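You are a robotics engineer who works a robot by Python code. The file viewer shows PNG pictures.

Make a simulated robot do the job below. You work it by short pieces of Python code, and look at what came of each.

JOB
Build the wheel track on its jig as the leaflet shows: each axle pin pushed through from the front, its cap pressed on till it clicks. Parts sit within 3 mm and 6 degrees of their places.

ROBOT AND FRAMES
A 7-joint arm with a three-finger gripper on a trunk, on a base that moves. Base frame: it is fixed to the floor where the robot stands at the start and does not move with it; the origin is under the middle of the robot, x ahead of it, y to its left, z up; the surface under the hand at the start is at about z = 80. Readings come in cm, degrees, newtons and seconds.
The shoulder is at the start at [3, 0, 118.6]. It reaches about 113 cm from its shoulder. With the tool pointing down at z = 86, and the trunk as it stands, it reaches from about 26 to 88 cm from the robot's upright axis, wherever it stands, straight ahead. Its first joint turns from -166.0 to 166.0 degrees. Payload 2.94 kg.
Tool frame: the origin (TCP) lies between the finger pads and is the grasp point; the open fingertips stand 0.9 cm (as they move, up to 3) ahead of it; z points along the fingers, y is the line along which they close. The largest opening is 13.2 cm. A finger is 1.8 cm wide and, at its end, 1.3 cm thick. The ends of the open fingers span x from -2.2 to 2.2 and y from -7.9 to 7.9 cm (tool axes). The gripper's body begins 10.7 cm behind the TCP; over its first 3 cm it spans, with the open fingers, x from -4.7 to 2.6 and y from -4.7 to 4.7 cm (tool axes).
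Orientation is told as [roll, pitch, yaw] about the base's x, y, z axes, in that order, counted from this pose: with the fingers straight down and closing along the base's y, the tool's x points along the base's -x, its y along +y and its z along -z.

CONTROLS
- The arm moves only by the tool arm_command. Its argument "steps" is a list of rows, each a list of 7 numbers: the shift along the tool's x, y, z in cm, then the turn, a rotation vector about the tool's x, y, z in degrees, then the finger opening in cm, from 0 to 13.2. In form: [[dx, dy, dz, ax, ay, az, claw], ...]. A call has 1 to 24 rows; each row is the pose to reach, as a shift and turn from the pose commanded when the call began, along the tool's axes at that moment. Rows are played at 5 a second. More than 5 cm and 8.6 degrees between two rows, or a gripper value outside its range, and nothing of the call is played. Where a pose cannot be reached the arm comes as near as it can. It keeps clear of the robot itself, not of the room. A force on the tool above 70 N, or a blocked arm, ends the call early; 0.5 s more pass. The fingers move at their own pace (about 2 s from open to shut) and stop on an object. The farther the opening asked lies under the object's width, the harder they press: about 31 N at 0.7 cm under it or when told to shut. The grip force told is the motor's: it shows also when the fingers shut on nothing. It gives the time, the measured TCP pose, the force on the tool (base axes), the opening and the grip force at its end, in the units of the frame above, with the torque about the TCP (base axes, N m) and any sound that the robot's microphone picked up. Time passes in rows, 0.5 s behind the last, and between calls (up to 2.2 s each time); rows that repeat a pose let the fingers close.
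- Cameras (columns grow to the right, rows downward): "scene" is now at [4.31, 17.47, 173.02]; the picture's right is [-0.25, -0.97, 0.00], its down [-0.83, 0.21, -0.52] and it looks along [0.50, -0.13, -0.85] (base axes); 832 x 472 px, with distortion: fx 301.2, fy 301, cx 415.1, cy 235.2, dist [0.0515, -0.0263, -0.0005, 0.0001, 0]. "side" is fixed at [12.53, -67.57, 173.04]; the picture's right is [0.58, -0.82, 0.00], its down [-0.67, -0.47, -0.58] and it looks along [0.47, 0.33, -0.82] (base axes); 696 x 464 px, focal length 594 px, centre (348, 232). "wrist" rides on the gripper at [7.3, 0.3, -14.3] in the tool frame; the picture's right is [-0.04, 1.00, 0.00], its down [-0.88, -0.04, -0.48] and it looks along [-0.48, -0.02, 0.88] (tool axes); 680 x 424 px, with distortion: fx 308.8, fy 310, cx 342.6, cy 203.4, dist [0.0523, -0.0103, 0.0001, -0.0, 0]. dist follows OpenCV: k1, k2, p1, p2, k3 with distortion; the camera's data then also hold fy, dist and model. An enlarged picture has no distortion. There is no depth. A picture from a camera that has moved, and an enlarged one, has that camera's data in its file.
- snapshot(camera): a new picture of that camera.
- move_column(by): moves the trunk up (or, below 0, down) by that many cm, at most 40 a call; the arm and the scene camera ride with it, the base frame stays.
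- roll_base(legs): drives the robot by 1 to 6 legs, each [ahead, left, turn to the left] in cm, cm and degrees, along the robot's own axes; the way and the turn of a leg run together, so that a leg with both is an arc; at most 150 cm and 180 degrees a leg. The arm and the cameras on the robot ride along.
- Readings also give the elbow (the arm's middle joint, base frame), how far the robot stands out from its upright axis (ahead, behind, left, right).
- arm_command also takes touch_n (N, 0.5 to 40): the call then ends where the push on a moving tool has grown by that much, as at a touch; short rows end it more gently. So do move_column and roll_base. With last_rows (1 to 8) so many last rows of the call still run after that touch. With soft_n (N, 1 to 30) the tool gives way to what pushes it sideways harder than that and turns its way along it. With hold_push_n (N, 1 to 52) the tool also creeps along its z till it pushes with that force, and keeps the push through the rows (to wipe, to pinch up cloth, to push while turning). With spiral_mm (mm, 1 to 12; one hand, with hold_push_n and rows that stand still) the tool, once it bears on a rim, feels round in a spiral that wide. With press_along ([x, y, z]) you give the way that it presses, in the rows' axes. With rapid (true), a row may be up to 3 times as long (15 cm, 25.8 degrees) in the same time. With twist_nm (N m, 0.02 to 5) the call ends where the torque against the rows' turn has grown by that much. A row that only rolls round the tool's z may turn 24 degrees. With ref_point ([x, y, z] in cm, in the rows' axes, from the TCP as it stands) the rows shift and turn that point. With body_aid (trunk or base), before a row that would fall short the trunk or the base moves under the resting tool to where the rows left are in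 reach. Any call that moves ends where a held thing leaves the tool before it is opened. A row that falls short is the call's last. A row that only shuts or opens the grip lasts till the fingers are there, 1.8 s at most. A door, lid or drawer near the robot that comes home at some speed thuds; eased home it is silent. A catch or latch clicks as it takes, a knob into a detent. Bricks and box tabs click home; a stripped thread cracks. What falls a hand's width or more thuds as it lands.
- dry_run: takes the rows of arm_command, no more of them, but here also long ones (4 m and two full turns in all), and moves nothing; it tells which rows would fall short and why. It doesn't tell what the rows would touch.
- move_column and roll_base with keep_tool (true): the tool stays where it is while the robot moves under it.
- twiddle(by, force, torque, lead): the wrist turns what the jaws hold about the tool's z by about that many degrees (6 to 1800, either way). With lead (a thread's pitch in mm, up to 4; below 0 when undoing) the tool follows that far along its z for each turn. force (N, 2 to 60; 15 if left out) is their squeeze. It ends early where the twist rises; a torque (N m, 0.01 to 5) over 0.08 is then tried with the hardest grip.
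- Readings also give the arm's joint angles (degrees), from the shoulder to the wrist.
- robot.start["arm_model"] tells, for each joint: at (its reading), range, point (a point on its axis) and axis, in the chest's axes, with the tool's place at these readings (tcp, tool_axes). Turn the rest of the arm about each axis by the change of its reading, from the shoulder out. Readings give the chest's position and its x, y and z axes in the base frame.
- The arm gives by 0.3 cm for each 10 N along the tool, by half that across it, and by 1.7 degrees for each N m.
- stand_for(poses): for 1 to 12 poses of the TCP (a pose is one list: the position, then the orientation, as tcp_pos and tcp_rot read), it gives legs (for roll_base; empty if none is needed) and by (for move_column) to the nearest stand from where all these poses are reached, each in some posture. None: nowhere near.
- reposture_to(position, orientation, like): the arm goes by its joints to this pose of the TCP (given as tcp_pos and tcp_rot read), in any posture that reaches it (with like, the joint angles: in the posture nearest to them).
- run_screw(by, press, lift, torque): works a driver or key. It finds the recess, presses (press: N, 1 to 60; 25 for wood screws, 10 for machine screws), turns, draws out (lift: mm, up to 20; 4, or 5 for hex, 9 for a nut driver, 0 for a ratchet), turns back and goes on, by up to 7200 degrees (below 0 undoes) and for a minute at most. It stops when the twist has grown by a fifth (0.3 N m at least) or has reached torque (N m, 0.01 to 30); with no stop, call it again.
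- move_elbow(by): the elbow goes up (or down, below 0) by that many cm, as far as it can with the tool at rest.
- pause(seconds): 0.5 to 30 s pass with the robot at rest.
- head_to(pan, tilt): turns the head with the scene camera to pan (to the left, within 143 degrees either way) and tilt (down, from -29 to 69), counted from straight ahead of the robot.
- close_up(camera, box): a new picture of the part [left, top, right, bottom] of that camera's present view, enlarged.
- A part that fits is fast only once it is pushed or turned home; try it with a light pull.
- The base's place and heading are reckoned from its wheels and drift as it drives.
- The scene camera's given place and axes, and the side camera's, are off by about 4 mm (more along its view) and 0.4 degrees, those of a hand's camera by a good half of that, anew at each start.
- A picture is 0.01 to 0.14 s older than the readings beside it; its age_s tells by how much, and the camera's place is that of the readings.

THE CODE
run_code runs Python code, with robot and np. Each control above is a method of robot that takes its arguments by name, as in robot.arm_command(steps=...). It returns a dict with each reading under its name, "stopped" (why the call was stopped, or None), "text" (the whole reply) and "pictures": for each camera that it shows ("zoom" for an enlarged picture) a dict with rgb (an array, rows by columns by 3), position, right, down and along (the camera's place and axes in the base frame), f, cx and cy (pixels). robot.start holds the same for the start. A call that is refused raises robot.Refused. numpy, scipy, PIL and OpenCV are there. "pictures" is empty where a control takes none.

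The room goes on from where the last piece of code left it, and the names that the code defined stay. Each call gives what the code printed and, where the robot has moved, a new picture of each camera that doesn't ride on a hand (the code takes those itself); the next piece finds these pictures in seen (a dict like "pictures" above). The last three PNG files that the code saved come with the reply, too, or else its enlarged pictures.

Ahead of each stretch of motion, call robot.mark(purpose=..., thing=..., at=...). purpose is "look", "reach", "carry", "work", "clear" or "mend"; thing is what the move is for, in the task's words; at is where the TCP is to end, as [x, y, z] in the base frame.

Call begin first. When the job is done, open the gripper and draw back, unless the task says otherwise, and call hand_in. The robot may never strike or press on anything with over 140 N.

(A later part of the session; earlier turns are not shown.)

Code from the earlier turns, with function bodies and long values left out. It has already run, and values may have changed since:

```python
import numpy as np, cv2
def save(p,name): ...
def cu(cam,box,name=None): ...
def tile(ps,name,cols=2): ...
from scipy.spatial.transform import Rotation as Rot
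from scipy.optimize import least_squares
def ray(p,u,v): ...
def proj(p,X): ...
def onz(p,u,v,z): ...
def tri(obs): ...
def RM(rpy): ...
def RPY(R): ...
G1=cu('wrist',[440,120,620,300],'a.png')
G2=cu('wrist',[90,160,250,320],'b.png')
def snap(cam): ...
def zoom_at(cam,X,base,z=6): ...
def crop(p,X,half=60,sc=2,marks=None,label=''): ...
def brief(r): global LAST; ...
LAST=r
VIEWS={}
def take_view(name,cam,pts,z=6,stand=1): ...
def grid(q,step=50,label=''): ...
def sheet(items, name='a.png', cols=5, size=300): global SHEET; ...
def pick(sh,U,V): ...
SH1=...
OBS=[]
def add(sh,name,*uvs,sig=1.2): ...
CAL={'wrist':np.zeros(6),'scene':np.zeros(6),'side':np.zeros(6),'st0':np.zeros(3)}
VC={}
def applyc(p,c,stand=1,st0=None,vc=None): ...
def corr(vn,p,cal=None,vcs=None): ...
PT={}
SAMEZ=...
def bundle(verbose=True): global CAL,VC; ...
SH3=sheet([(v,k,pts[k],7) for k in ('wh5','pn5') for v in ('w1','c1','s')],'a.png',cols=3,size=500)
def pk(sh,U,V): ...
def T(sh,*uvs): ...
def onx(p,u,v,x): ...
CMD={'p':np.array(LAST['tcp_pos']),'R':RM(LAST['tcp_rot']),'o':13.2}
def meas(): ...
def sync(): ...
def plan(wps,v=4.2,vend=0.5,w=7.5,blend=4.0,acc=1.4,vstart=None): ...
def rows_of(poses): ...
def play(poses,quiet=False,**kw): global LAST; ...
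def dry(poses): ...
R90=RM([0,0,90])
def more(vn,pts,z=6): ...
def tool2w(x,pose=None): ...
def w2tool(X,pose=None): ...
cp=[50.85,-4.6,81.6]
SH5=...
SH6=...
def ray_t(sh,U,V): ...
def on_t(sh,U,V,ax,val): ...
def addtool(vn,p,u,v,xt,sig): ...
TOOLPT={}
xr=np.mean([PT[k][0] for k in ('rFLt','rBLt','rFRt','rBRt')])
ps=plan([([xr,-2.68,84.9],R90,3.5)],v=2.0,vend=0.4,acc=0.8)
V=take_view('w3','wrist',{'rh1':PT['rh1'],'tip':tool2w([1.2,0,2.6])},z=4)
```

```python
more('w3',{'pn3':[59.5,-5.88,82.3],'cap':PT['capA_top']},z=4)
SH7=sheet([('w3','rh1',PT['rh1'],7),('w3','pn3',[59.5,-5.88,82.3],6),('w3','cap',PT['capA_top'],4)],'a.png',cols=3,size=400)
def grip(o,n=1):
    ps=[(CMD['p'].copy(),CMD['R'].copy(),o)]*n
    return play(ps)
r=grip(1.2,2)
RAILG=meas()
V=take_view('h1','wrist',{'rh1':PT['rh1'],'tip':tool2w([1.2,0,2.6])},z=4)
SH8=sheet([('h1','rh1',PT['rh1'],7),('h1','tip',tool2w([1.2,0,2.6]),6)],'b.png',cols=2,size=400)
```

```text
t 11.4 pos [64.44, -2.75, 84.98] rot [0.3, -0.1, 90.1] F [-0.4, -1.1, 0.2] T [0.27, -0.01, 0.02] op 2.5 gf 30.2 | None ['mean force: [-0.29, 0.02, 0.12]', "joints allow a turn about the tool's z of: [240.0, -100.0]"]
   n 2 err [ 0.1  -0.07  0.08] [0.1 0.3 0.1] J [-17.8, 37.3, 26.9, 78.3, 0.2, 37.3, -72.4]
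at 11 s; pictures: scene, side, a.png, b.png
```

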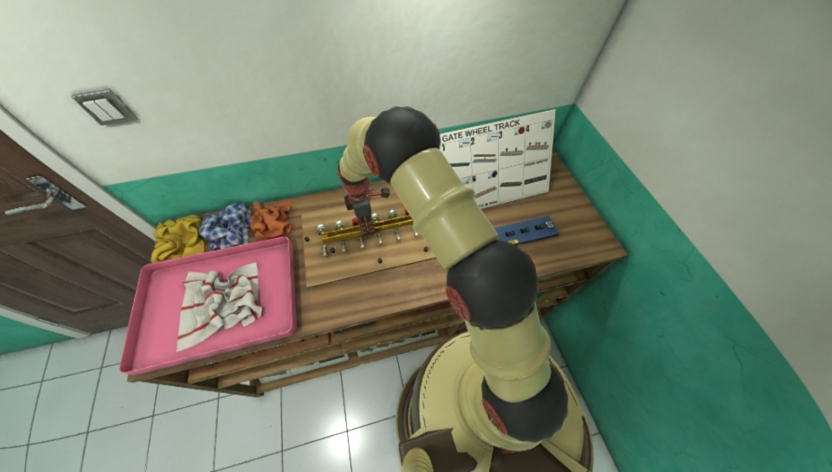

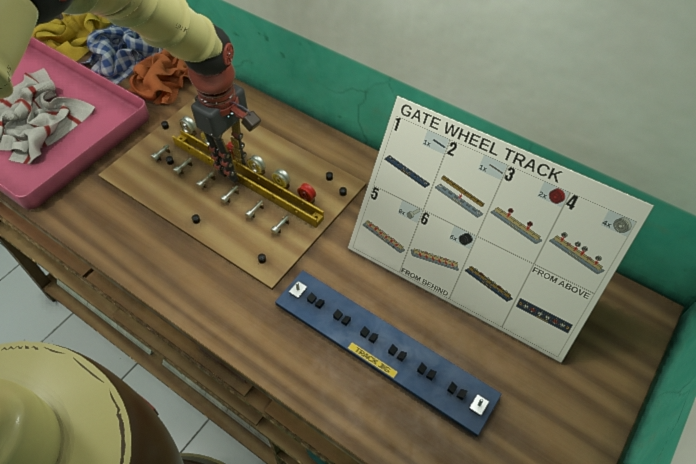

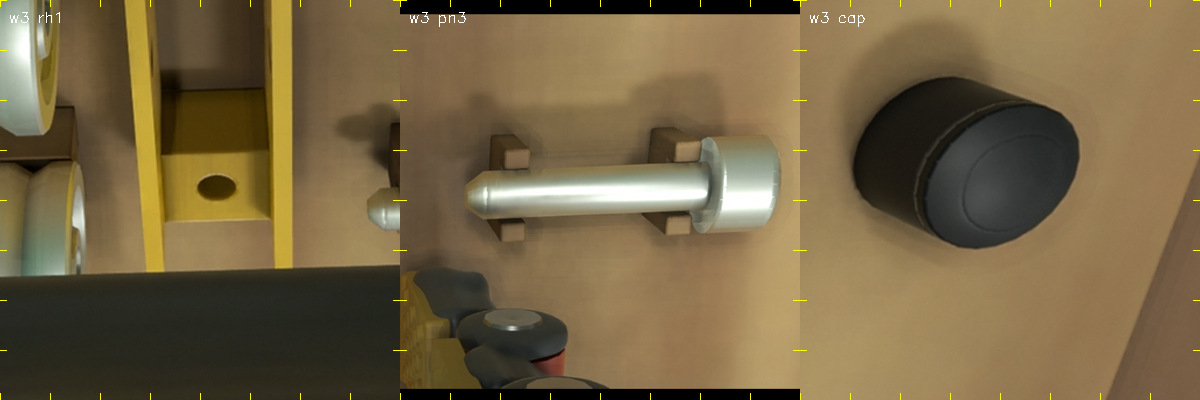

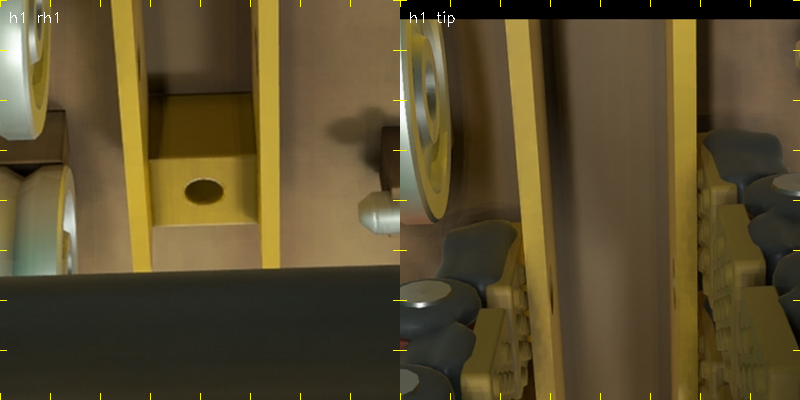

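```python
add(SH7,'rh1',(216,187));add(SH7,'post3BR',(517,159));add(SH7,'post3BL',(512,231));add(SH7,'post3FR',(689,151));add(SH7,'capA_top',(1012,184))
def corr(vn,p,cal=None,vcs=None):
    cal=CAL if cal is None else cal; vcs=VC if vcs is None else vcs; V=VIEWS[vn]
    q=applyc(p,cal[V['cam']]); vc=vcs.get(vn); o=q['position']; A=np.stack([q['right'],q['down'],q['along']],1)
    if vc is not None:
        Q=Rot.from_rotvec(np.radians(vc[3:])).as_matrix(); c=V['pos'] if V['cam']=='wrist' else o
        o=c+Q@(o-c)+vc[:3]; A=Q@A
    if V['stand']==0:
        s=cal['st0']; Q=Rot.from_euler('z',s[2],degrees=True).as_matrix(); o=Q@o+[s[0],s[1],0]; A=Q@A
    q.update(position=o,right=A[:,0],down=A[:,1],along=A[:,2]); return q
import inspect
def bundle(verbose=False):
    global CAL,VC
    names=sorted({o[0] for o in OBS}); vns=sorted({o[1]['view'] for o in OBS if VIEWS[o[1]['view']]['cam']!='side'})
    for n in names:
        if n not in PT:
            ob=[(corr(q['view'],q),u,v) for m,q,u,v,s in OBS if m==n]
            PT[n]=tri(ob)[0] if len(ob)>1 else onz(*ob[0],82.3)
    x0=np.concatenate([CAL['wrist'],CAL['scene'],CAL['side'],CAL['st0']]+[VC.get(v,np.zeros(6)) for v in vns]+[PT[n] for n in names])
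    def un(x):
        cal={'wrist':x[:6],'scene':x[6:12],'side':x[12:18],'st0':x[18:21]}; k=21+6*len(vns)
        return cal,dict(zip(vns,x[21:k].reshape(-1,6))),dict(zip(names,x[k:].reshape(-1,3)))
    def res(x):
        cal,vcs,P=un(x); r=[]; cache={}
        for n,q,u,v,s in OBS:
            vn=q['view']
            if vn not in cache: cache[vn]=corr(vn,q,cal,vcs)
            c=cache[vn]; d=P[n]-c['position']; z=d@c['along']
            r+= [(q['f']*(d@c['right'])/z+q['cx']-u)/s,(q['f']*(d@c['down'])/z+q['cy']-v)/s]
        r=[np.array(r),cal['wrist']/[.22,.22,.3,.25,.25,.25],cal['scene']/[.4,.4,.6,.4,.4,.4],cal['side']/[.6,.6,.7,.45,.45,.45],cal['st0']/[.4,.4,.3]]
        r+=[vcs[v]/[.08,.08,.08,.14,.14,.14] for v in vns]
        for g in SAMEZ:
            zs=np.array([P[n][2] for n in g if n in P])
            if len(zs)>1: r.append((zs-zs.mean())/0.01)
        return np.concatenate(r)
    s=least_squares(res,x0,loss='soft_l1',f_scale=2); CAL,vcs,P=un(s.x); VC.update(vcs); PT.update(P)
    sd=np.sqrt(np.diag(np.linalg.inv(s.jac.T@s.jac))); c,_,Ps=un(sd)
    e=s.fun[:2*len(OBS)].reshape(-1,2); print('rms',np.sqrt((e**2).mean()).round(2),[(o[0],o[1]['view'],x.round(1)) for o,x in zip(OBS,e) if np.abs(x).max()>2.5])
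    print('wrist',CAL['wrist'],'+-',c['wrist'])
    if verbose:
        for v in vns: print(v,VC[v])
        for n in names: print(n,P[n],Ps[n])
bundle()
def peg(i): return np.mean([PT['p%d%s'%(i,k)] for k in ('FL','FR','BL','BR')],0)
print(peg(1),peg(2),PT['rh1'],PT['rh2'],VC['w3'],T(SH1,(438,147),(1346,124),(1058,106)))
d=(peg(1)+peg(2))/2-(PT['rh1']+PT['rh2'])/2; print(d)
p0=CMD['p'].copy(); Rc=CMD['R'].copy()
tgt=p0+[d[0],d[1],3.9]
ps=plan([(p0+[0,0,5.5],Rc,1.2),(p0+[-10,-14,7.5],Rc,1.2),(tgt+[0,1.5,3],Rc,1.2),(tgt,Rc,1.2)],v=4.0,vend=0.5,acc=1.0,vstart=0.6); dry(ps)
robot.mark(purpose='carry',thing='rail',at=list(p0+[d[0],d[1],1.33]))
r=play(ps)
def look_rail(tag):
    take_view('w'+tag,'wrist',{'peg1':peg(1)+[0,0,2]},z=5); take_view('c'+tag,'scene',{'peg1':peg(1),'peg2':peg(2)}); more('s',{'peg1'+tag:peg(1)+[0,0,2],'peg2'+tag:peg(2)+[0,0,2]})
    return sheet([('w'+tag,'peg1',peg(1)+[0,0,2],8),('s','peg1'+tag,peg(1)+[0,0,2],8),('s','peg2'+tag,peg(2)+[0,0,2],8),('c'+tag,'peg1',peg(1)+[0,0,2],8),('c'+tag,'peg2',peg(2)+[0,0,2],8)],'a.png',cols=3,size=450)
SH9=look_rail('4')
```

```text
rms 0.34 []
wrist [-0.03  0.12  0.2  -0.15  0.05  0.02] +- [0.12 0.15 0.24 0.15 0.16 0.17]
[ 50.07 -30.23  82.02] [ 50.09 -66.01  82.02] [64.35 12.34 82.18] [ 64.29 -23.41  82.18] [ 0.09  0.02  0.06  0.07 -0.03 -0.13] (array([ 50.07, -30.21,  84.11]), [0.02, 0.02, 0.01])
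[-14.24 -42.58  -0.15]
18 every row is in reach
t 15.9 pos [50.32, -45.27, 88.57] rot [0.3, -0.2, 90.0] F [0.8, -0.6, -5.0] T [0.15, 0.03, -0.04] op 2.5 gf 31.0 | None ["joints allow a turn about the tool's z of: [280.0, -50.0]"]
   n 18 err [ 0.22 -0.01 -0.23] [0.2 0.3 0. ] J [26.0, 19.6, 33.7, 97.0, 0.4, 29.8, -116.3]
at 16 s; pictures: scene, side, a.png
```

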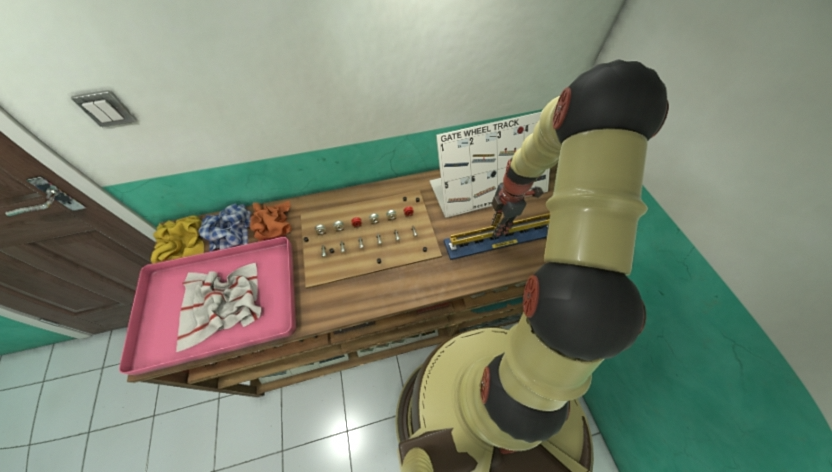

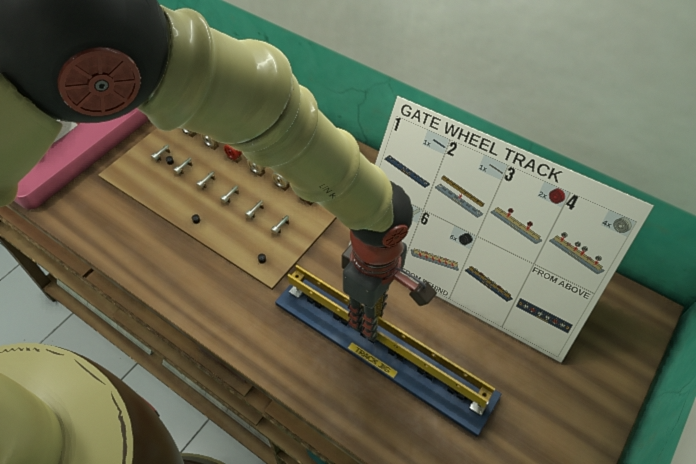

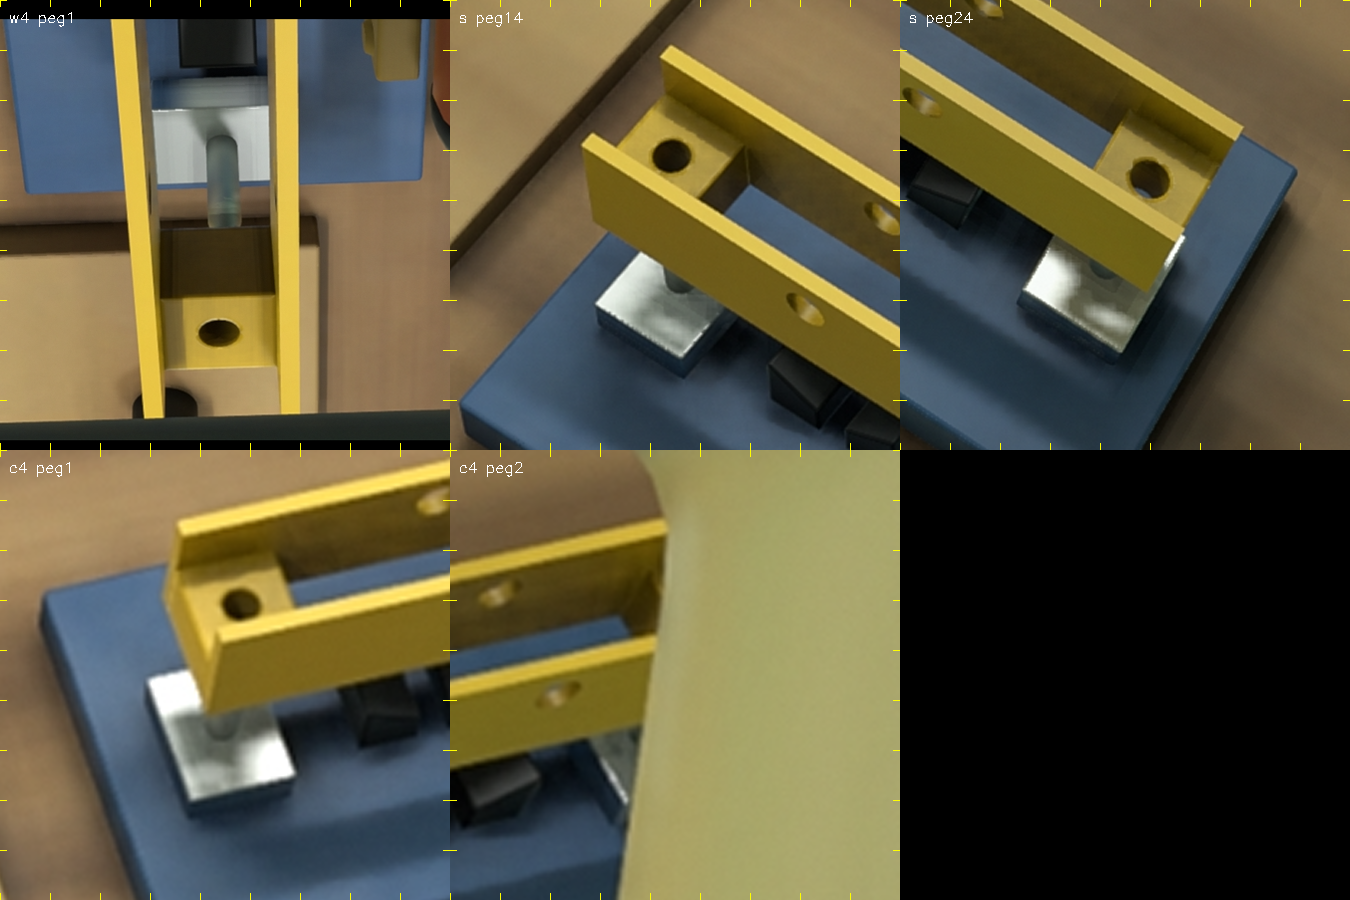

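```python
add(SH9,'p1FL',(193,801),(596,304));add(SH9,'p1FR',(294,771),(683,358));add(SH9,'p1BL',(147,680));add(SH9,'bc1',(318,247))
add(SH9,'jFL',(421,179),(461,402));add(SH9,'jBL',(27,192),(44,595));add(SH1,'jBL',(1389,28),(913,48),(565,276))
add(SH9,'p2FL',(1022,288));add(SH9,'p2FR',(1122,351))
SAMEZ.append(['jFL','jBL'])
bundle(); print(VC['w4'],VC['c4'],PT['jFL'],PT['jBL'])
def fit_rigid(model,obs,x0=None,prior=None):
    c=np.mean(list(model.values()),0)
    def tf(x,X): return c+Rot.from_rotvec(np.radians(x[3:])).apply(np.array(X)-c)+x[:3]
    def res(x):
        r=[proj(p,tf(x,model[n]))[0]-[u,v] for n,(p,u,v) in obs]
        return np.concatenate(r+[x[3:]/prior])
    s=least_squares(res,x0); print('res',s.fun.round(1)); return s.x,(lambda X:tf(s.x,X))
model={k:PT[k].copy() for k in ('rFLt','rBLt','rFLb','rh1','rFRt','rBRt','rFRb','rh2')}
ob=[('rFLt',582,143),('rBLt',669,46),('rFLb',593,219),('rh1',671,155),('rFRt',1174,243),('rBRt',1243,128),('rFRb',1146,291),('rh2',1149,178),('rFLt',217,642),('rBLt',180,521),('rFLb',208,714),('rh1',241,603),('rh1',219,332)]
x,tf=fit_rigid(model,[(n,pk(SH9,u,v)) for n,u,v in ob],np.array([-14.2,-42.6,3.9,0,0,0]),np.array([.5,.2,1]))
print(x); zb=PT['bc1'][2]
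for i in (1,2):
    h=model['rh%d'%i].copy(); h[2]=zb; print(tf(h),peg(i))
print('wrist: peg base',onz(*pk(SH9,221,146),peg(1)[2]))
```

```text
rms 0.37 []
wrist [-0.02  0.13  0.2  -0.14  0.03 -0.02] +- [0.11 0.14 0.23 0.15 0.14 0.14]
[ 0.    0.01 -0.05 -0.04 -0.01  0.01] [-0.    0.01 -0.    0.05  0.    0.01] [ 46.12 -28.16  81.23] [ 53.97 -28.16  81.23]
res [ 0.2  2.2  1.9  0.1  2.1  1.1  2.1  1.6  0.1 -2.4 -2.3 -1.6 -0.   1.  -1.5  1.2  4.7 -0.9 -2.1  0.5 -4.9  0.4  2.   0.9 -0.4  3.9 -1.   0.  -0.3]
[-14.18 -42.52   4.14  -0.5    0.01  -0.26]
[ 50.23 -30.25  84.75] [ 50.07 -30.23  82.1 ]
[ 50.01 -65.96  85.06] [ 50.09 -65.97  82.1 ]
wrist: peg base [ 50.07 -30.18  82.1 ]
at 16 s; pictures: none, as the robot has not moved
```

```python
VIEWS['w4']['pics']['top']=cu('wrist',[270,0,410,90]); VIEWS['w4']['pics']['mid']=cu('wrist',[250,60,430,170])
save(VIEWS['w4']['pics']['top'],'a.png')
pt=corr('w4',VIEWS['w4']['pics']['top']); im=pt['rgb'].astype(float)
for v in (20,120,220,320,400):
    row=im[v-2:v+3].mean(0); g=row[:,0]+row[:,1]-1.2*row[:,2]; dg=np.gradient(g)
    idx=[i for i in range(2,678) if abs(dg[i])>12 and abs(dg[i])>=abs(dg[i-1]) and abs(dg[i])>abs(dg[i+1])]
    print(v,[(i,int(dg[i]),onz(pt,i,v,87.5)[:2].round(2).tolist()) for i in idx])
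```

```text
20 [(9, -33, [52.93, -53.42]), (175, 87, [51.49, -53.36]), (210, -78, [51.19, -53.35]), (228, -14, [51.03, -53.34]), (412, 23, [49.44, -53.28]), (425, 52, [49.32, -53.27]), (459, -86, [49.03, -53.26]), (662, 15, [47.26, -53.19])]
120 [(21, -31, [52.94, -52.66]), (184, 85, [51.49, -52.6]), (217, -77, [51.19, -52.59]), (234, -14, [51.04, -52.58]), (414, 25, [49.44, -52.52]), (426, 42, [49.33, -52.52]), (460, -83, [49.03, -52.5]), (640, -77, [47.42, -52.44]), (658, 18, [47.26, -52.43])]
220 [(34, -36, [52.94, -51.86]), (192, 88, [51.49, -51.8]), (224, -68, [51.2, -51.79]), (240, -13, [51.05, -51.78]), (287, -15, [50.62, -51.77]), (416, 28, [49.43, -51.72]), (428, 49, [49.32, -51.71]), (461, -72, [49.02, -51.7]), (542, 69, [48.28, -51.67]), (636, -91, [47.41, -51.64]), (653, 20, [47.26, -51.63])]
320 [(47, -34, [52.93, -51.01]), (200, 90, [51.49, -50.96]), (232, -68, [51.19, -50.94]), (247, -13, [51.05, -50.94]), (294, -14, [50.6, -50.92]), (418, 34, [49.43, -50.87]), (424, 14, [49.38, -50.87]), (430, 24, [49.32, -50.87]), (461, -67, [49.03, -50.85]), (540, 67, [48.28, -50.82]), (553, -69, [48.16, -50.82]), (618, 83, [47.54, -50.79]), (631, -83, [47.42, -50.79]), (648, 20, [47.26, -50.78])]
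400 [(58, -39, [52.93, -50.3]), (207, 94, [51.49, -50.24]), (238, -78, [51.19, -50.23]), (253, -16, [51.04, -50.22]), (297, -15, [50.62, -50.2]), (420, 25, [49.43, -50.15]), (431, 47, [49.32, -50.15]), (462, -68, [49.02, -50.14]), (539, 75, [48.27, -50.11]), (628, -82, [47.41, -50.07]), (644, 19, [47.26, -50.06])]
at 16 s; pictures: a.png
```

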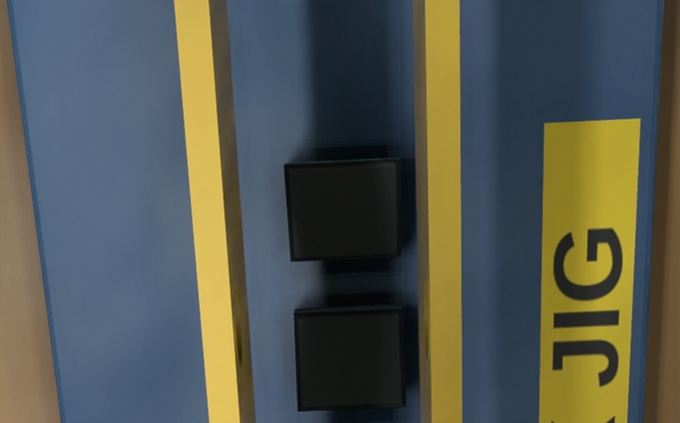

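```python
p0=CMD['p'].copy(); Rc=CMD['R'].copy()
ps=[(p0+[-0.15,0,-z],Rc,1.2) for z in (0.2,0.45,0.75,1.1,1.5,1.9,2.25,2.5,2.7,2.85,3.0)]
r=play(ps,touch_n=9)
SH10=look_rail('5')
```

```text
t 18.8 pos [50.05, -45.21, 86.11] rot [0.5, 0.4, 89.9] F [-2.2, -0.2, -4.0] T [0.12, 0.03, 0.08] op 2.5 gf 30.7 | stopped in row 11: the force on the tool changed by as much as was asked; the commanded pose now lies on the row's line, as far along as the tool got ["joints allow a turn about the tool's z of: [280.0, -50.0]", "stopped in row 11: the force on the tool changed by as much as was asked; the commanded pose now lies on the row's line, as far along as the tool got"]
   n 11 err [0.1  0.05 0.31] [-0.4  0.5 -0.1] J [25.6, 21.8, 34.9, 96.1, -1.0, 27.0, -114.7]
at 19 s; pictures: scene, side, a.png
```

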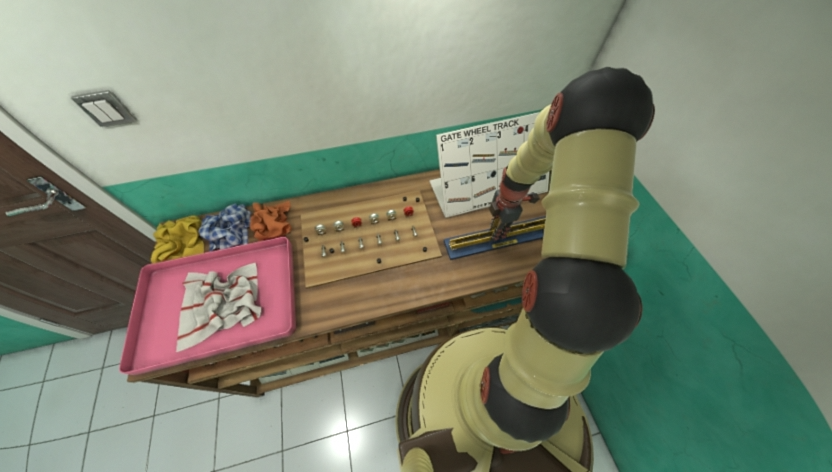

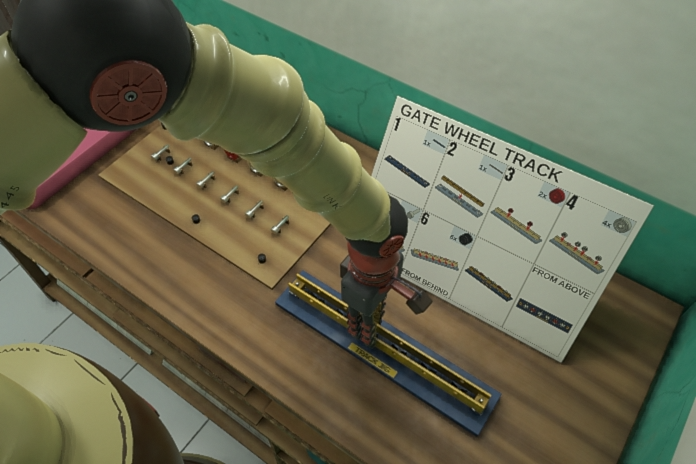

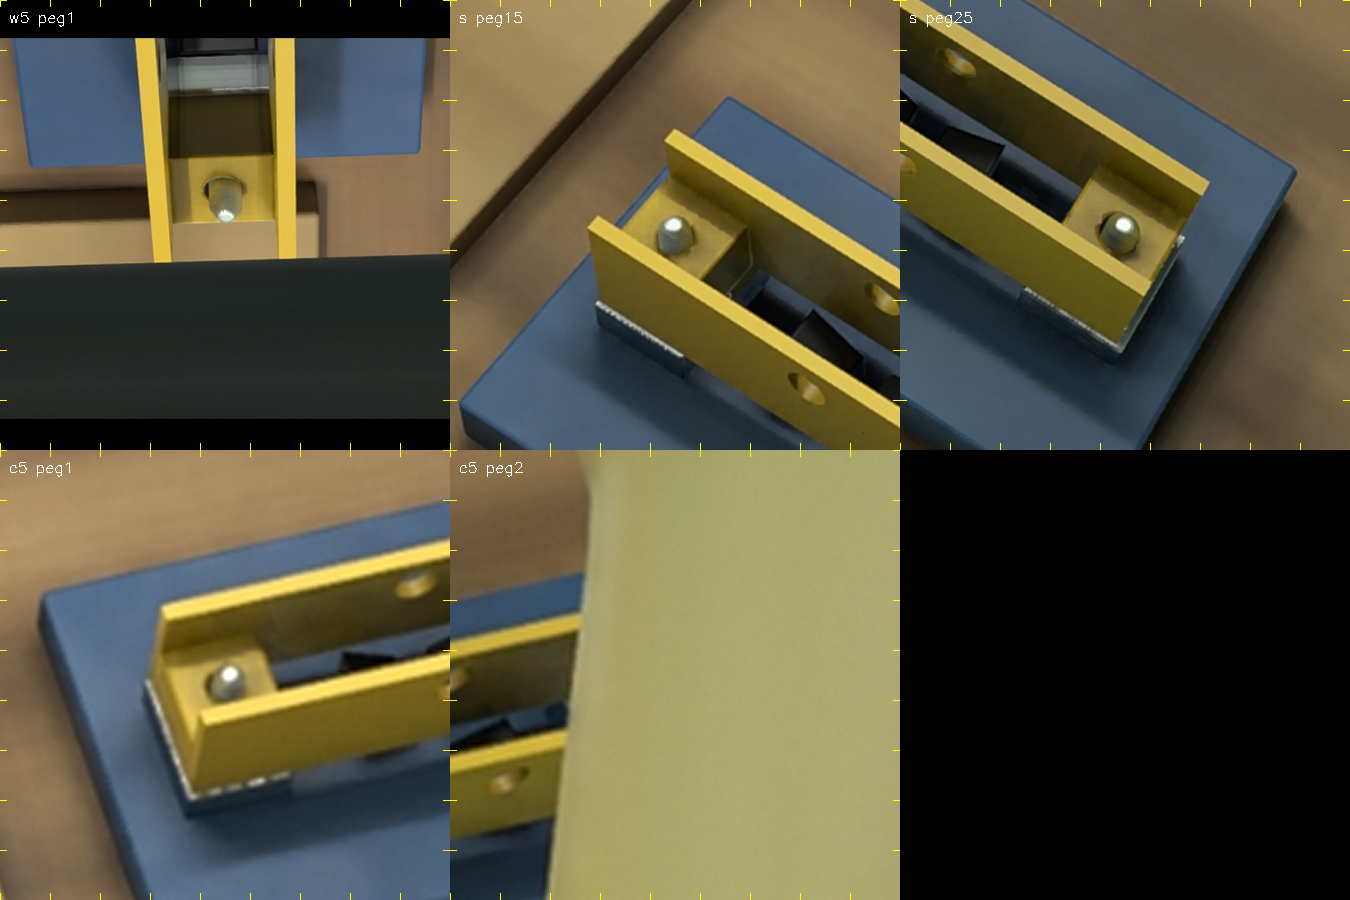

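```python
add(SH10,'jBL',(30,166),(728,97),(44,595));add(SH10,'jFL',(420,152));add(SH10,'bc1',(318,218));add(SH10,'jBR',(1297,172))
add(SH10,'peg1top',(226,216),(675,226),(230,676),sig=2)
SAMEZ[-1].append('jBR')
print('wheel5',T(SH3,(243,204),(1218,283)))
WY=[13.2-6.38*i for i in range(6)]
more('c5',{'whA':[66.7,7,83.4],'whB':[66.7,-12.3,83.4],'bc3':PT['bc3'],'bc1':PT['bc1']})
SH11=sheet([('c5','whA' if i<3 else 'whB',[66.7,WY[i],83.35],5) for i in range(6)]+[('c5','bc3',PT['bc3'],5),('c5','bc1',PT['bc1'],5)],'a.png',cols=4,size=300)
```

```text
wheel5 (array([ 66.68, -18.84,  83.32]), [0.01, 0.01])
at 19 s; pictures: a.png
```

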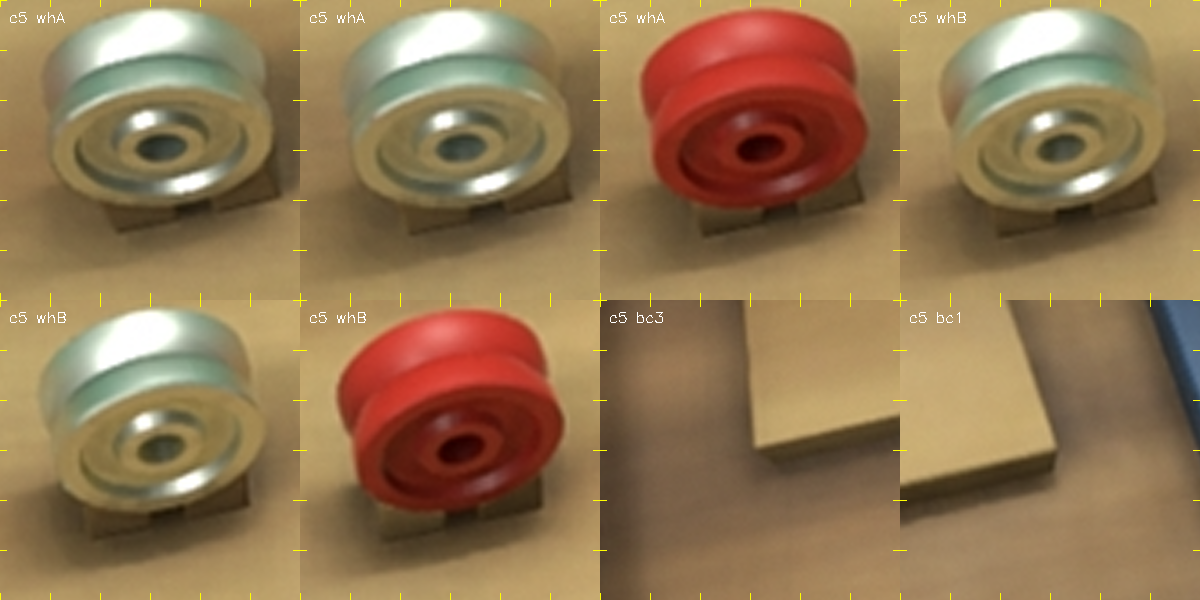

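```python
add(SH11,'bc3',(755,448));add(SH11,'bc1',(1057,449));add(SH11,'wh5',(460,448));add(SH3,'wh5',(243,204),(1218,283));add(SH11,'wh3',(1061,148));add(SH5,'wh3',(1402,603))
add(SH10,'RFLt',(588,227),(201,726));add(SH10,'RBLt',(674,129),(161,606));add(SH10,'RFRt',(1140,296));add(SH10,'RBRt',(1209,184))
add(SH10,'h1Bi',(881,297),(415,585));add(SH10,'h1Fo',(807,388));add(SH10,'h6Bi',(959,62))
SAMEZ+=[['RFLt','RBLt','RFRt','RBRt'],['h1Bi','h1Fo','h6Bi'],['wh5','wh3']]
for k in ('RFRt','RBRt'): PT[k]=np.array([50,-66.8,84.7])
PT['h1Fo']=np.array([48.9,-34,84.1]);PT['h6Bi']=np.array([51,-62,84.1])
bundle()
for k in ('RFLt','RBLt','RFRt','RBRt','h1Bi','h1Fo','h6Bi','wh5','wh3','bc1','peg1top'): print(k,PT[k])
print(peg(1),peg(2))
WHB=[onz(*pk(SH11,*uv),PT['wh5'][2]) for uv in ((161,148),(461,148),(761,147),(1061,148),(160,448),(460,448))]; print(np.array(WHB))
```

```text
rms 0.37 []
wrist [-0.04  0.14  0.21 -0.12  0.04 -0.03] +- [0.11 0.14 0.23 0.15 0.14 0.13]
RFLt [ 48.89 -29.28  84.66]
RBLt [ 51.36 -29.29  84.67]
RFRt [ 48.86 -66.86  84.67]
RBRt [ 51.37 -66.92  84.67]
h1Bi [ 51.08 -34.08  83.89]
h1Fo [ 48.87 -34.11  83.89]
h6Bi [ 51.12 -62.15  83.89]
wh5 [ 66.74 -18.83  83.2 ]
wh3 [66.78 -6.03 83.2 ]
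bc1 [ 48.11 -25.75  80.73]
peg1top [ 50.06 -30.26  84.  ]
[ 50.07 -30.26  82.05] [ 50.1  -66.04  82.05]
[[ 66.76  13.16  83.2 ]
 [ 66.76   6.77  83.2 ]
 [ 66.78   0.37  83.2 ]
 [ 66.76  -6.02  83.2 ]
 [ 66.77 -12.4   83.2 ]
 [ 66.77 -18.79  83.2 ]]
at 19 s; pictures: none, as the robot has not moved
```

```python
XR=50.10; HZ=83.89; HY=[-34.10-5.61*i for i in range(6)]
WX=67.6; WY=[13.16-6.39*i for i in range(6)]; WZ=83.2; TIPW=2.75
LOG=[]
def fuse(k=0.35):
    p,R=meas(); CMD['p']=CMD['p']+k*(p-CMD['p']); CMD['R']=Rot.from_rotvec(k*Rot.from_matrix(R@CMD['R'].T).as_rotvec()).as_matrix()@CMD['R']
CMD['R']=RM([0.25,0.05,90]); print(CMD['p'],VC['w5'])
robot.mark(purpose='clear',thing='rail',at=[50.1,-45.2,91])
p0=CMD['p'].copy()
play([(p0,CMD['R'].copy(),3.6)],quiet=True)
robot.mark(purpose='reach',thing='red wheel',at=[WX,WY[5],WZ+0.95+TIPW])
g=np.array([WX,WY[5],WZ+0.95+TIPW])
ps=plan([(p0+[0,0,6],R90,3.6),(g+[0,0,5.5],R90,3.2),(g,R90,3.2)],v=4.4,vend=0.5,acc=1.2)
r=play(ps)
V=take_view('w6','wrist',{'tip':tool2w([0.5,0,2.6]),'bc1':PT['bc1']},z=3.5); save(V['base'],'b.png')
more('s',{'tip':tool2w([0,0,2.5])})
SH=sheet([('w6','tip',tool2w([0.5,0,2.6]),6),('s','tip',tool2w([0,0,2.5]),7)],'a.png',cols=2,size=450)
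```

```text
[ 50.05 -45.21  86.11] [ 0.    0.08  0.01 -0.01 -0.    0.01]
t 23.7 pos [67.57, -18.87, 87.02] rot [-0.3, 0.0, 89.9] F [0.1, -0.2, -0.3] T [-0.03, 0.01, 0.01] op 3.23 gf 0.1 | None ["joints allow a turn about the tool's z of: [260.0, -80.0]"]
   n 14 err [-0.03 -0.08  0.12] [-0.  -0.3 -0.1] J [-3.1, 34.8, 27.7, 78.1, 0.1, 38.7, -86.8]
at 24 s; pictures: scene, side, b.png, a.png
```

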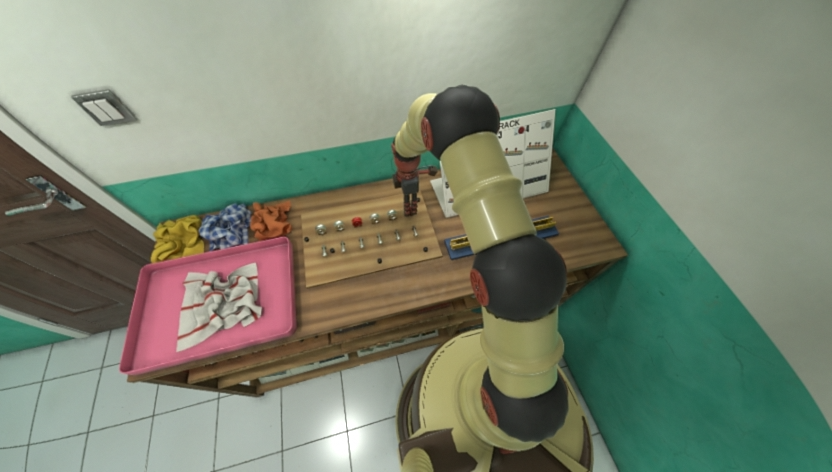

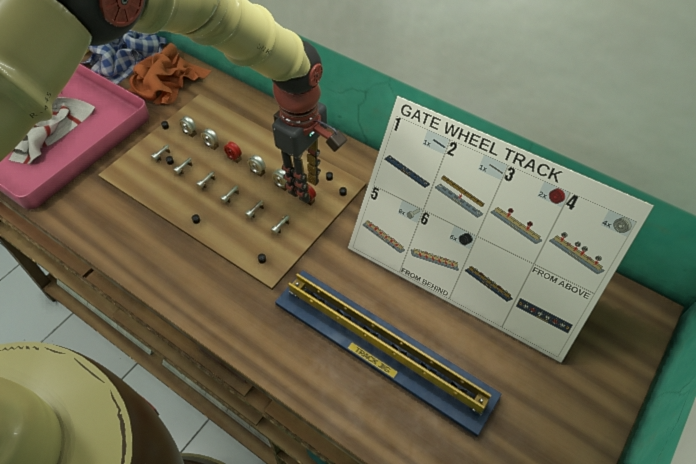

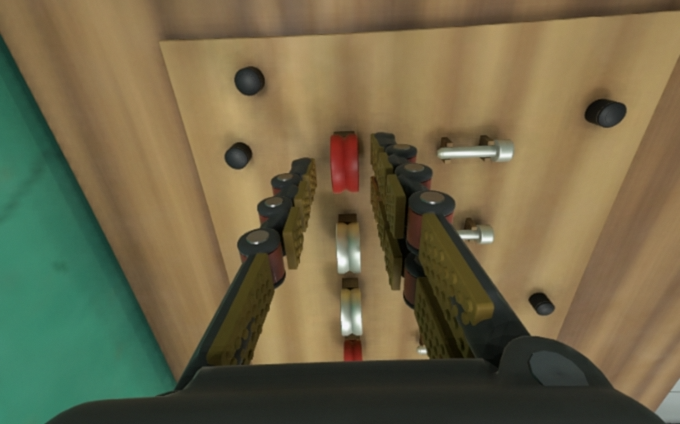

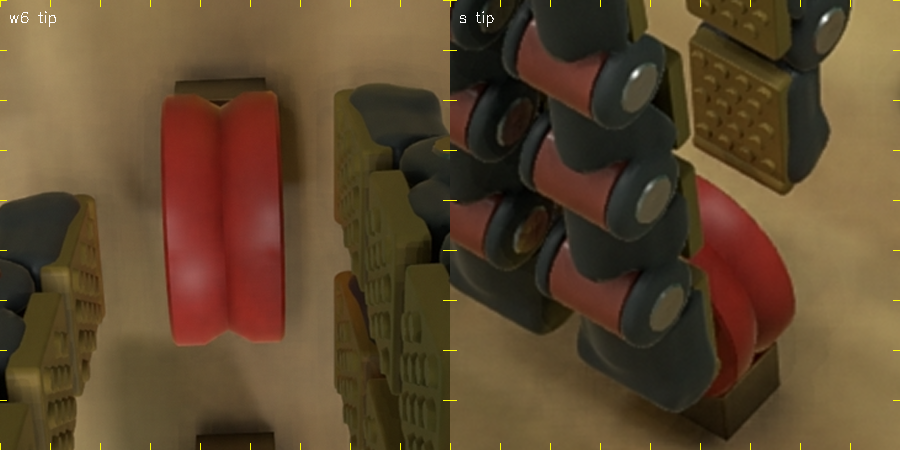

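```python
CAPS={'A':[51.15,-4.55,82.2],'B':[51.5,-20.7,82.2],'C':[72.7,-23.6,82.2],'D':[74.2,-19.2,82.2],'E':[58.9,10.25,82.2],'F':[65.7,18.3,82.2]}
more('w6',{'cap'+k:CAPS[k] for k in 'ABCD'}); more('w6',{'bc2':PT['bc2'],'pn5':[59.4,-18.8,82.2]},z=5)
more('s',{'cap'+k:CAPS[k] for k in 'ABCDEF'}); more('s',{'hole%d'%i:[XR,HY[i],HZ] for i in range(6)})
print('tips',on_t(SH,94,198,0,0.9),on_t(SH,104,319,0,-0.9),on_t(SH,337,92,0,2.2),w2tool(T(SH,(94,198),(783,192))[0]))
SH12=sheet([(v,'cap'+k,CAPS[k],3.5) for v in ('w6','s') for k in 'ABCD']+[('w6','bc1',PT['bc1'],4),('w6','bc2',PT['bc2'],4),('s','capE',CAPS['E'],3.5),('s','capF',CAPS['F'],3.5)],'b.png',cols=4,size=280)
grip(0.6,1)
p0=CMD['p'].copy()
pre=np.array([XR,HY[4],HZ+3.0+0.95+TIPW])
robot.mark(purpose='carry',thing='red wheel',at=[XR,HY[4],HZ+0.95+TIPW])
ps=plan([(p0+[0,0,4.5],R90,0.6),(np.array([53,-34,93.5]),R90,0.6),(pre+[0,0.5,2.5],R90,0.6),(pre,R90,0.6)],v=4.4,vend=0.6,acc=1.2,vstart=0.8)
r=play(ps)
def look_wheel(tag,i):
    V=take_view('w'+tag,'wrist',{'tip':tool2w([0.9,0,4.5])},z=3); more('s',{'tip':tool2w([0,0,4.5])})
    return sheet([('w'+tag,'tip',tool2w([0.9,0,4.5]),8),('s','tip',tool2w([0,0,4.5]),8)],'a.png',cols=2,size=500)
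SH=look_wheel('7',4)
```

```text
tips [ 0.9  -1.73  2.75] [-0.9  -1.74  2.78] [2.2  1.5  2.73] [ 0.82 -1.73  2.86]
Traceback (most recent call last):
  File "code25", line 6, in <module>
    SH12=sheet([(v,'cap'+k,CAPS[k],3.5) for v in ('w6','s') for k in 'ABCD']+[('w6','bc1',PT['bc1'],4),('w6','bc2',PT['bc2'],4),('s','capE',CAPS['E'],3.5),('s','capF',CAPS['F'],3.5)],'b.png',cols=4,size=280)
  File "code9", line 25, in sheet
    p=VIEWS[vn]['pics'][k]; pc=corr(vn,p) if 'corr' in globals() else p
      ~~~~~~~~~~~~~~~~~^^^
KeyError: 'bc1'
at 24 s; pictures: 186_zoom.png, 187_zoom.png, 188_zoom.png
```

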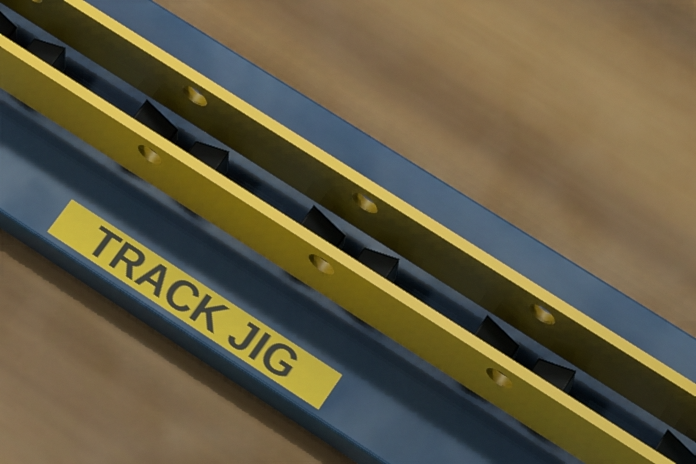

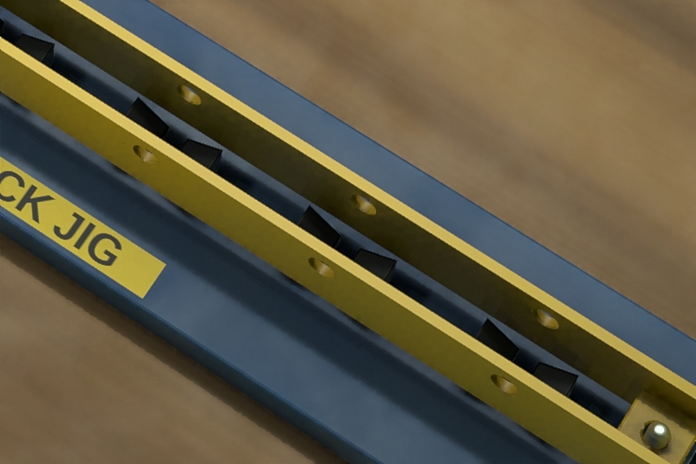

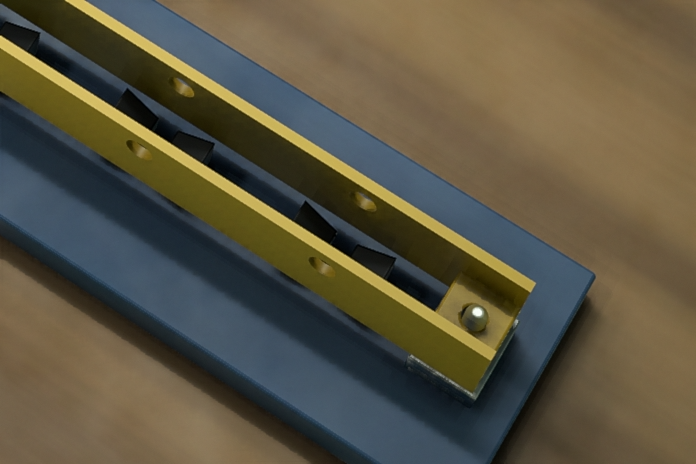

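```python
SH12=sheet([(v,'cap'+k,CAPS[k],3.5) for v in ('w6','s') for k in 'ABCD']+[('w6','pn5',[59.4,-18.8,82.2],6),('w6','bc2',PT['bc2'],4),('s','capE',CAPS['E'],3.5),('s','capF',CAPS['F'],3.5)],'b.png',cols=4,size=280)
grip(0.6,1)
p0=CMD['p'].copy()
pre=np.array([XR,HY[4],HZ+3.0+0.95+TIPW])
robot.mark(purpose='carry',thing='red wheel',at=[XR,HY[4],HZ+0.95+TIPW])
ps=plan([(p0+[0,0,4.5],R90,0.6),(np.array([54,-34,93.5]),R90,0.6),(pre+[0,0.5,2.5],R90,0.6),(pre,R90,0.6)],v=4.4,vend=0.6,acc=1.2,vstart=0.8)
r=play(ps)
def look_wheel(tag,i):
    V=take_view('w'+tag,'wrist',{'tip':tool2w([0.9,0,4.5])},z=3); more('s',{'tip':tool2w([0,0,4.5])})
    return sheet([('w'+tag,'tip',tool2w([0.9,0,4.5]),8),('s','tip',tool2w([0,0,4.5]),8)],'a.png',cols=2,size=500)
SH=look_wheel('7',4)
```

```text
t 24.9 pos [67.57, -18.86, 87.05] rot [-0.3, 0.0, 89.9] F [0.0, -0.2, 0.4] T [-0.02, 0.0, -0.03] op 1.59 gf 26.7 | None ['mean force: [-0.02, -0.05, 0.03]', "joints allow a turn about the tool's z of: [260.0, -80.0]"]
   n 1 err [-0.03 -0.07  0.15] [-0.  -0.3 -0.1] J [-3.2, 34.8, 27.7, 78.1, 0.0, 38.8, -86.7]
t 29.0 pos [50.31, -56.59, 90.65] rot [-0.3, -0.1, 89.9] F [0.2, -0.3, -0.2] T [0.02, 0.03, 0.02] op 1.59 gf 27.9 | None ["joints allow a turn about the tool's z of: [290.0, -40.0]"]
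   n 16 err [ 0.21 -0.05  0.06] [ 0.1 -0.3 -0.1] J [36.0, 23.9, 31.1, 88.5, 0.3, 36.1, -126.1]
at 29 s; pictures: scene, side, b.png, a.png
```

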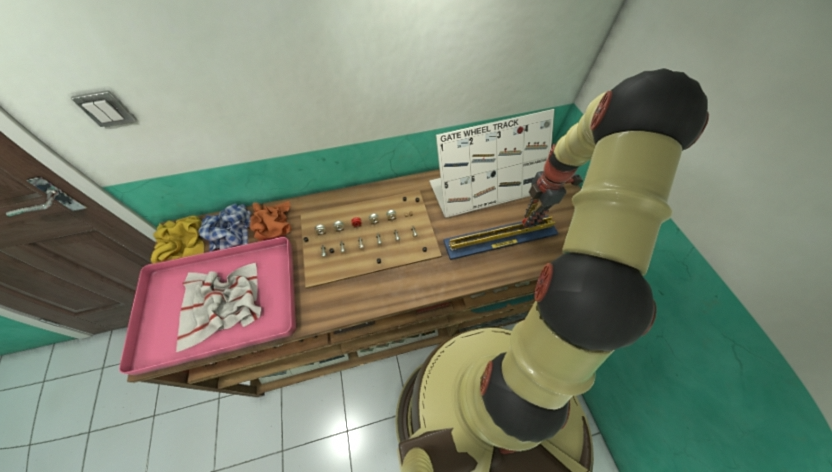

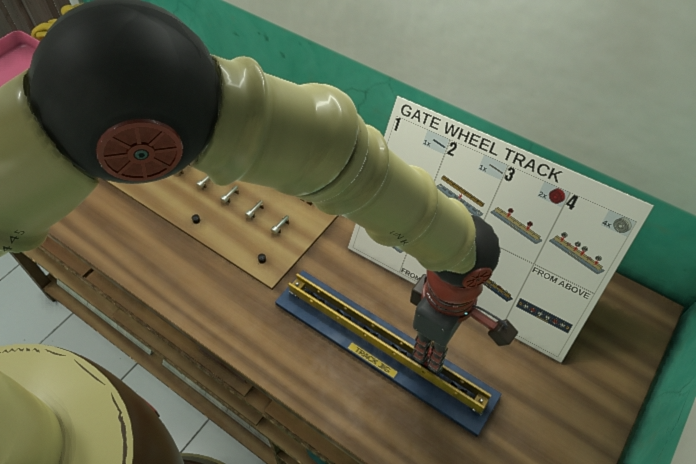

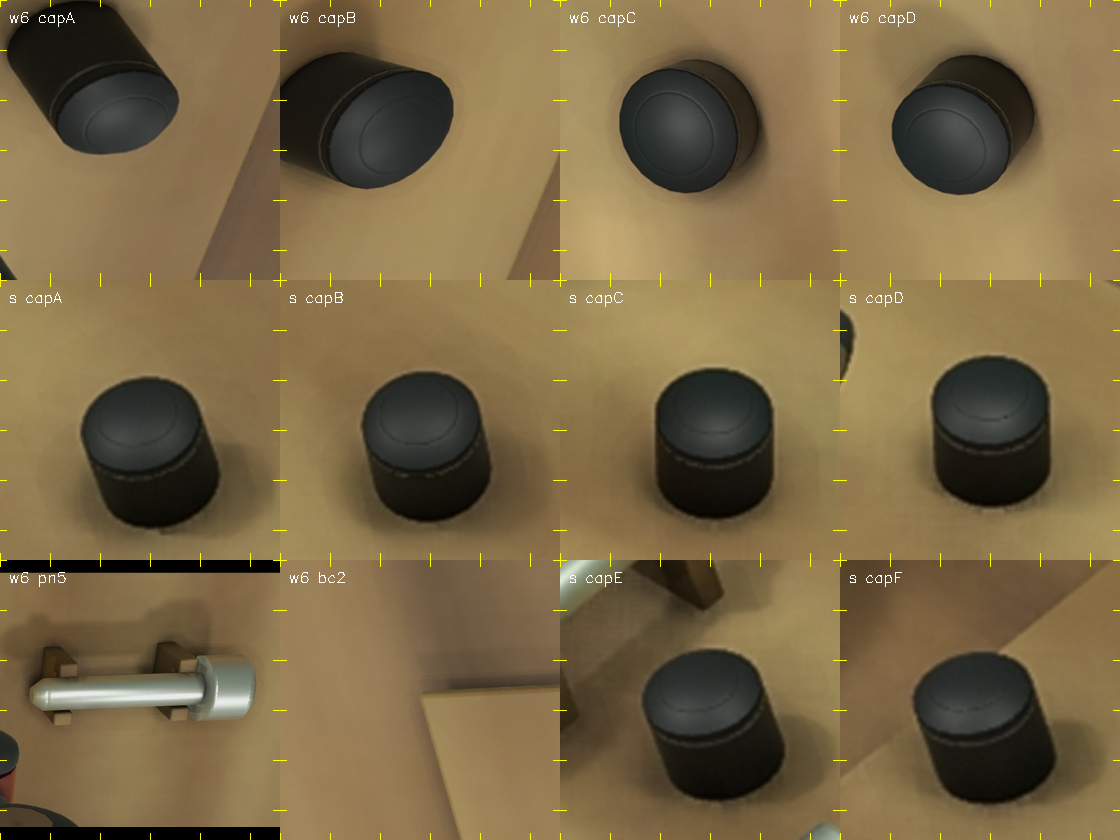

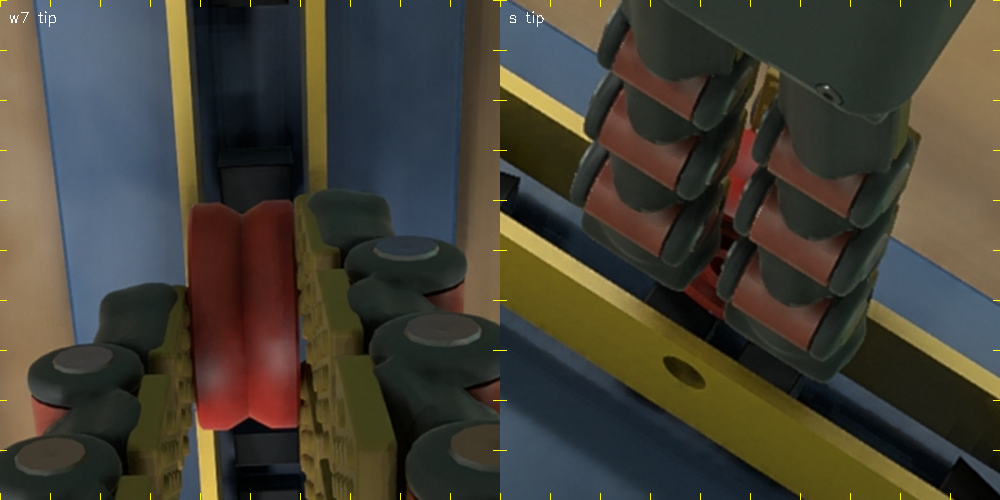

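```python
RT=84.67
def sample(p,X):
    uv=proj(p,X); from scipy.ndimage import map_coordinates
    im=np.asarray(p['rgb']).astype(float)
    return np.stack([map_coordinates(im[...,k],[uv[:,1],uv[:,0]],order=1,mode='nearest') for k in range(3)],-1)
def rail_x(p,ys):
    out=[]
    for y in ys:
        xs=np.arange(XR-1.9,XR+1.9,0.01); c=np.mean([sample(p,np.stack([xs,0*xs+y+dy,0*xs+RT],1)) for dy in (-.06,-.03,0,.03,.06)],0)
        g=np.gradient(np.convolve(c[:,0]+c[:,1]-1.5*c[:,2],np.ones(5)/5,'same')); g[:6]=0; g[-6:]=0
        m=len(xs)//2; a=xs[np.argmax(g[:m])]; b=xs[m+np.argmin(g[m:])]; out.append((y,(a+b)/2,b-a))
    return np.array(out)
p=corr('w7',VIEWS['w7']['pics']['tip']); print(rail_x(p,[-58.5,-59,-59.5,-60]))
zc=LAST['tcp_pos'][2]-3.75
print('wheel',onz(*pk(SH,244,212),zc),onz(*pk(SH,249,418),zc),'faces',onz(*pk(SH,190,250),zc+.8),onz(*pk(SH,296,250),zc+.8))
print('in tool',on_t(SH,244,212,2,3.75),on_t(SH,249,418,2,3.75))
add(SH12,'capA_top',(126,123),(139,416));add(SH12,'capB_top',(400,133),(420,411));add(SH12,'capC_top',(674,133),(714,406));add(SH12,'capD_top',(948,144),(990,393));add(SH12,'capE_top',(698,686));add(SH12,'capF_top',(970,686));add(SH12,'bc2',(421,694))
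SAMEZ.append(['cap%s_top'%k for k in 'ABCDEF']); bundle(); print(VC['w6'],PT['bc1'],[PT['cap%s_top'%k] for k in 'ABCDEF'])
```

```text
[[-58.5   50.26   2.49]
 [-59.    50.26   2.5 ]
 [-59.5   50.26   2.49]
 [-60.    50.26   2.49]]
wheel [ 50.39 -58.34  86.9 ] [ 50.46 -54.86  86.9 ] faces [ 51.19 -58.04  87.7 ] [ 49.64 -57.98  87.7 ]
in tool [ 1.75 -0.06  3.75] [-1.73 -0.13  3.75]
rms 0.37 []
wrist [-0.06  0.16  0.22 -0.12  0.06  0.01] +- [0.1  0.14 0.23 0.11 0.13 0.12]
[-0.    0.07  0.09  0.09  0.04 -0.07] [ 48.12 -25.75  80.69] [array([51.23, -4.46, 82.1 ]), array([ 51.62, -20.61,  82.1 ]), array([ 73.06, -23.58,  82.1 ]), array([ 74.69, -19.01,  82.1 ]), array([59.11, 10.51, 82.1 ]), array([65.88, 18.67, 82.1 ])]
at 29 s; pictures: none, as the robot has not moved
```

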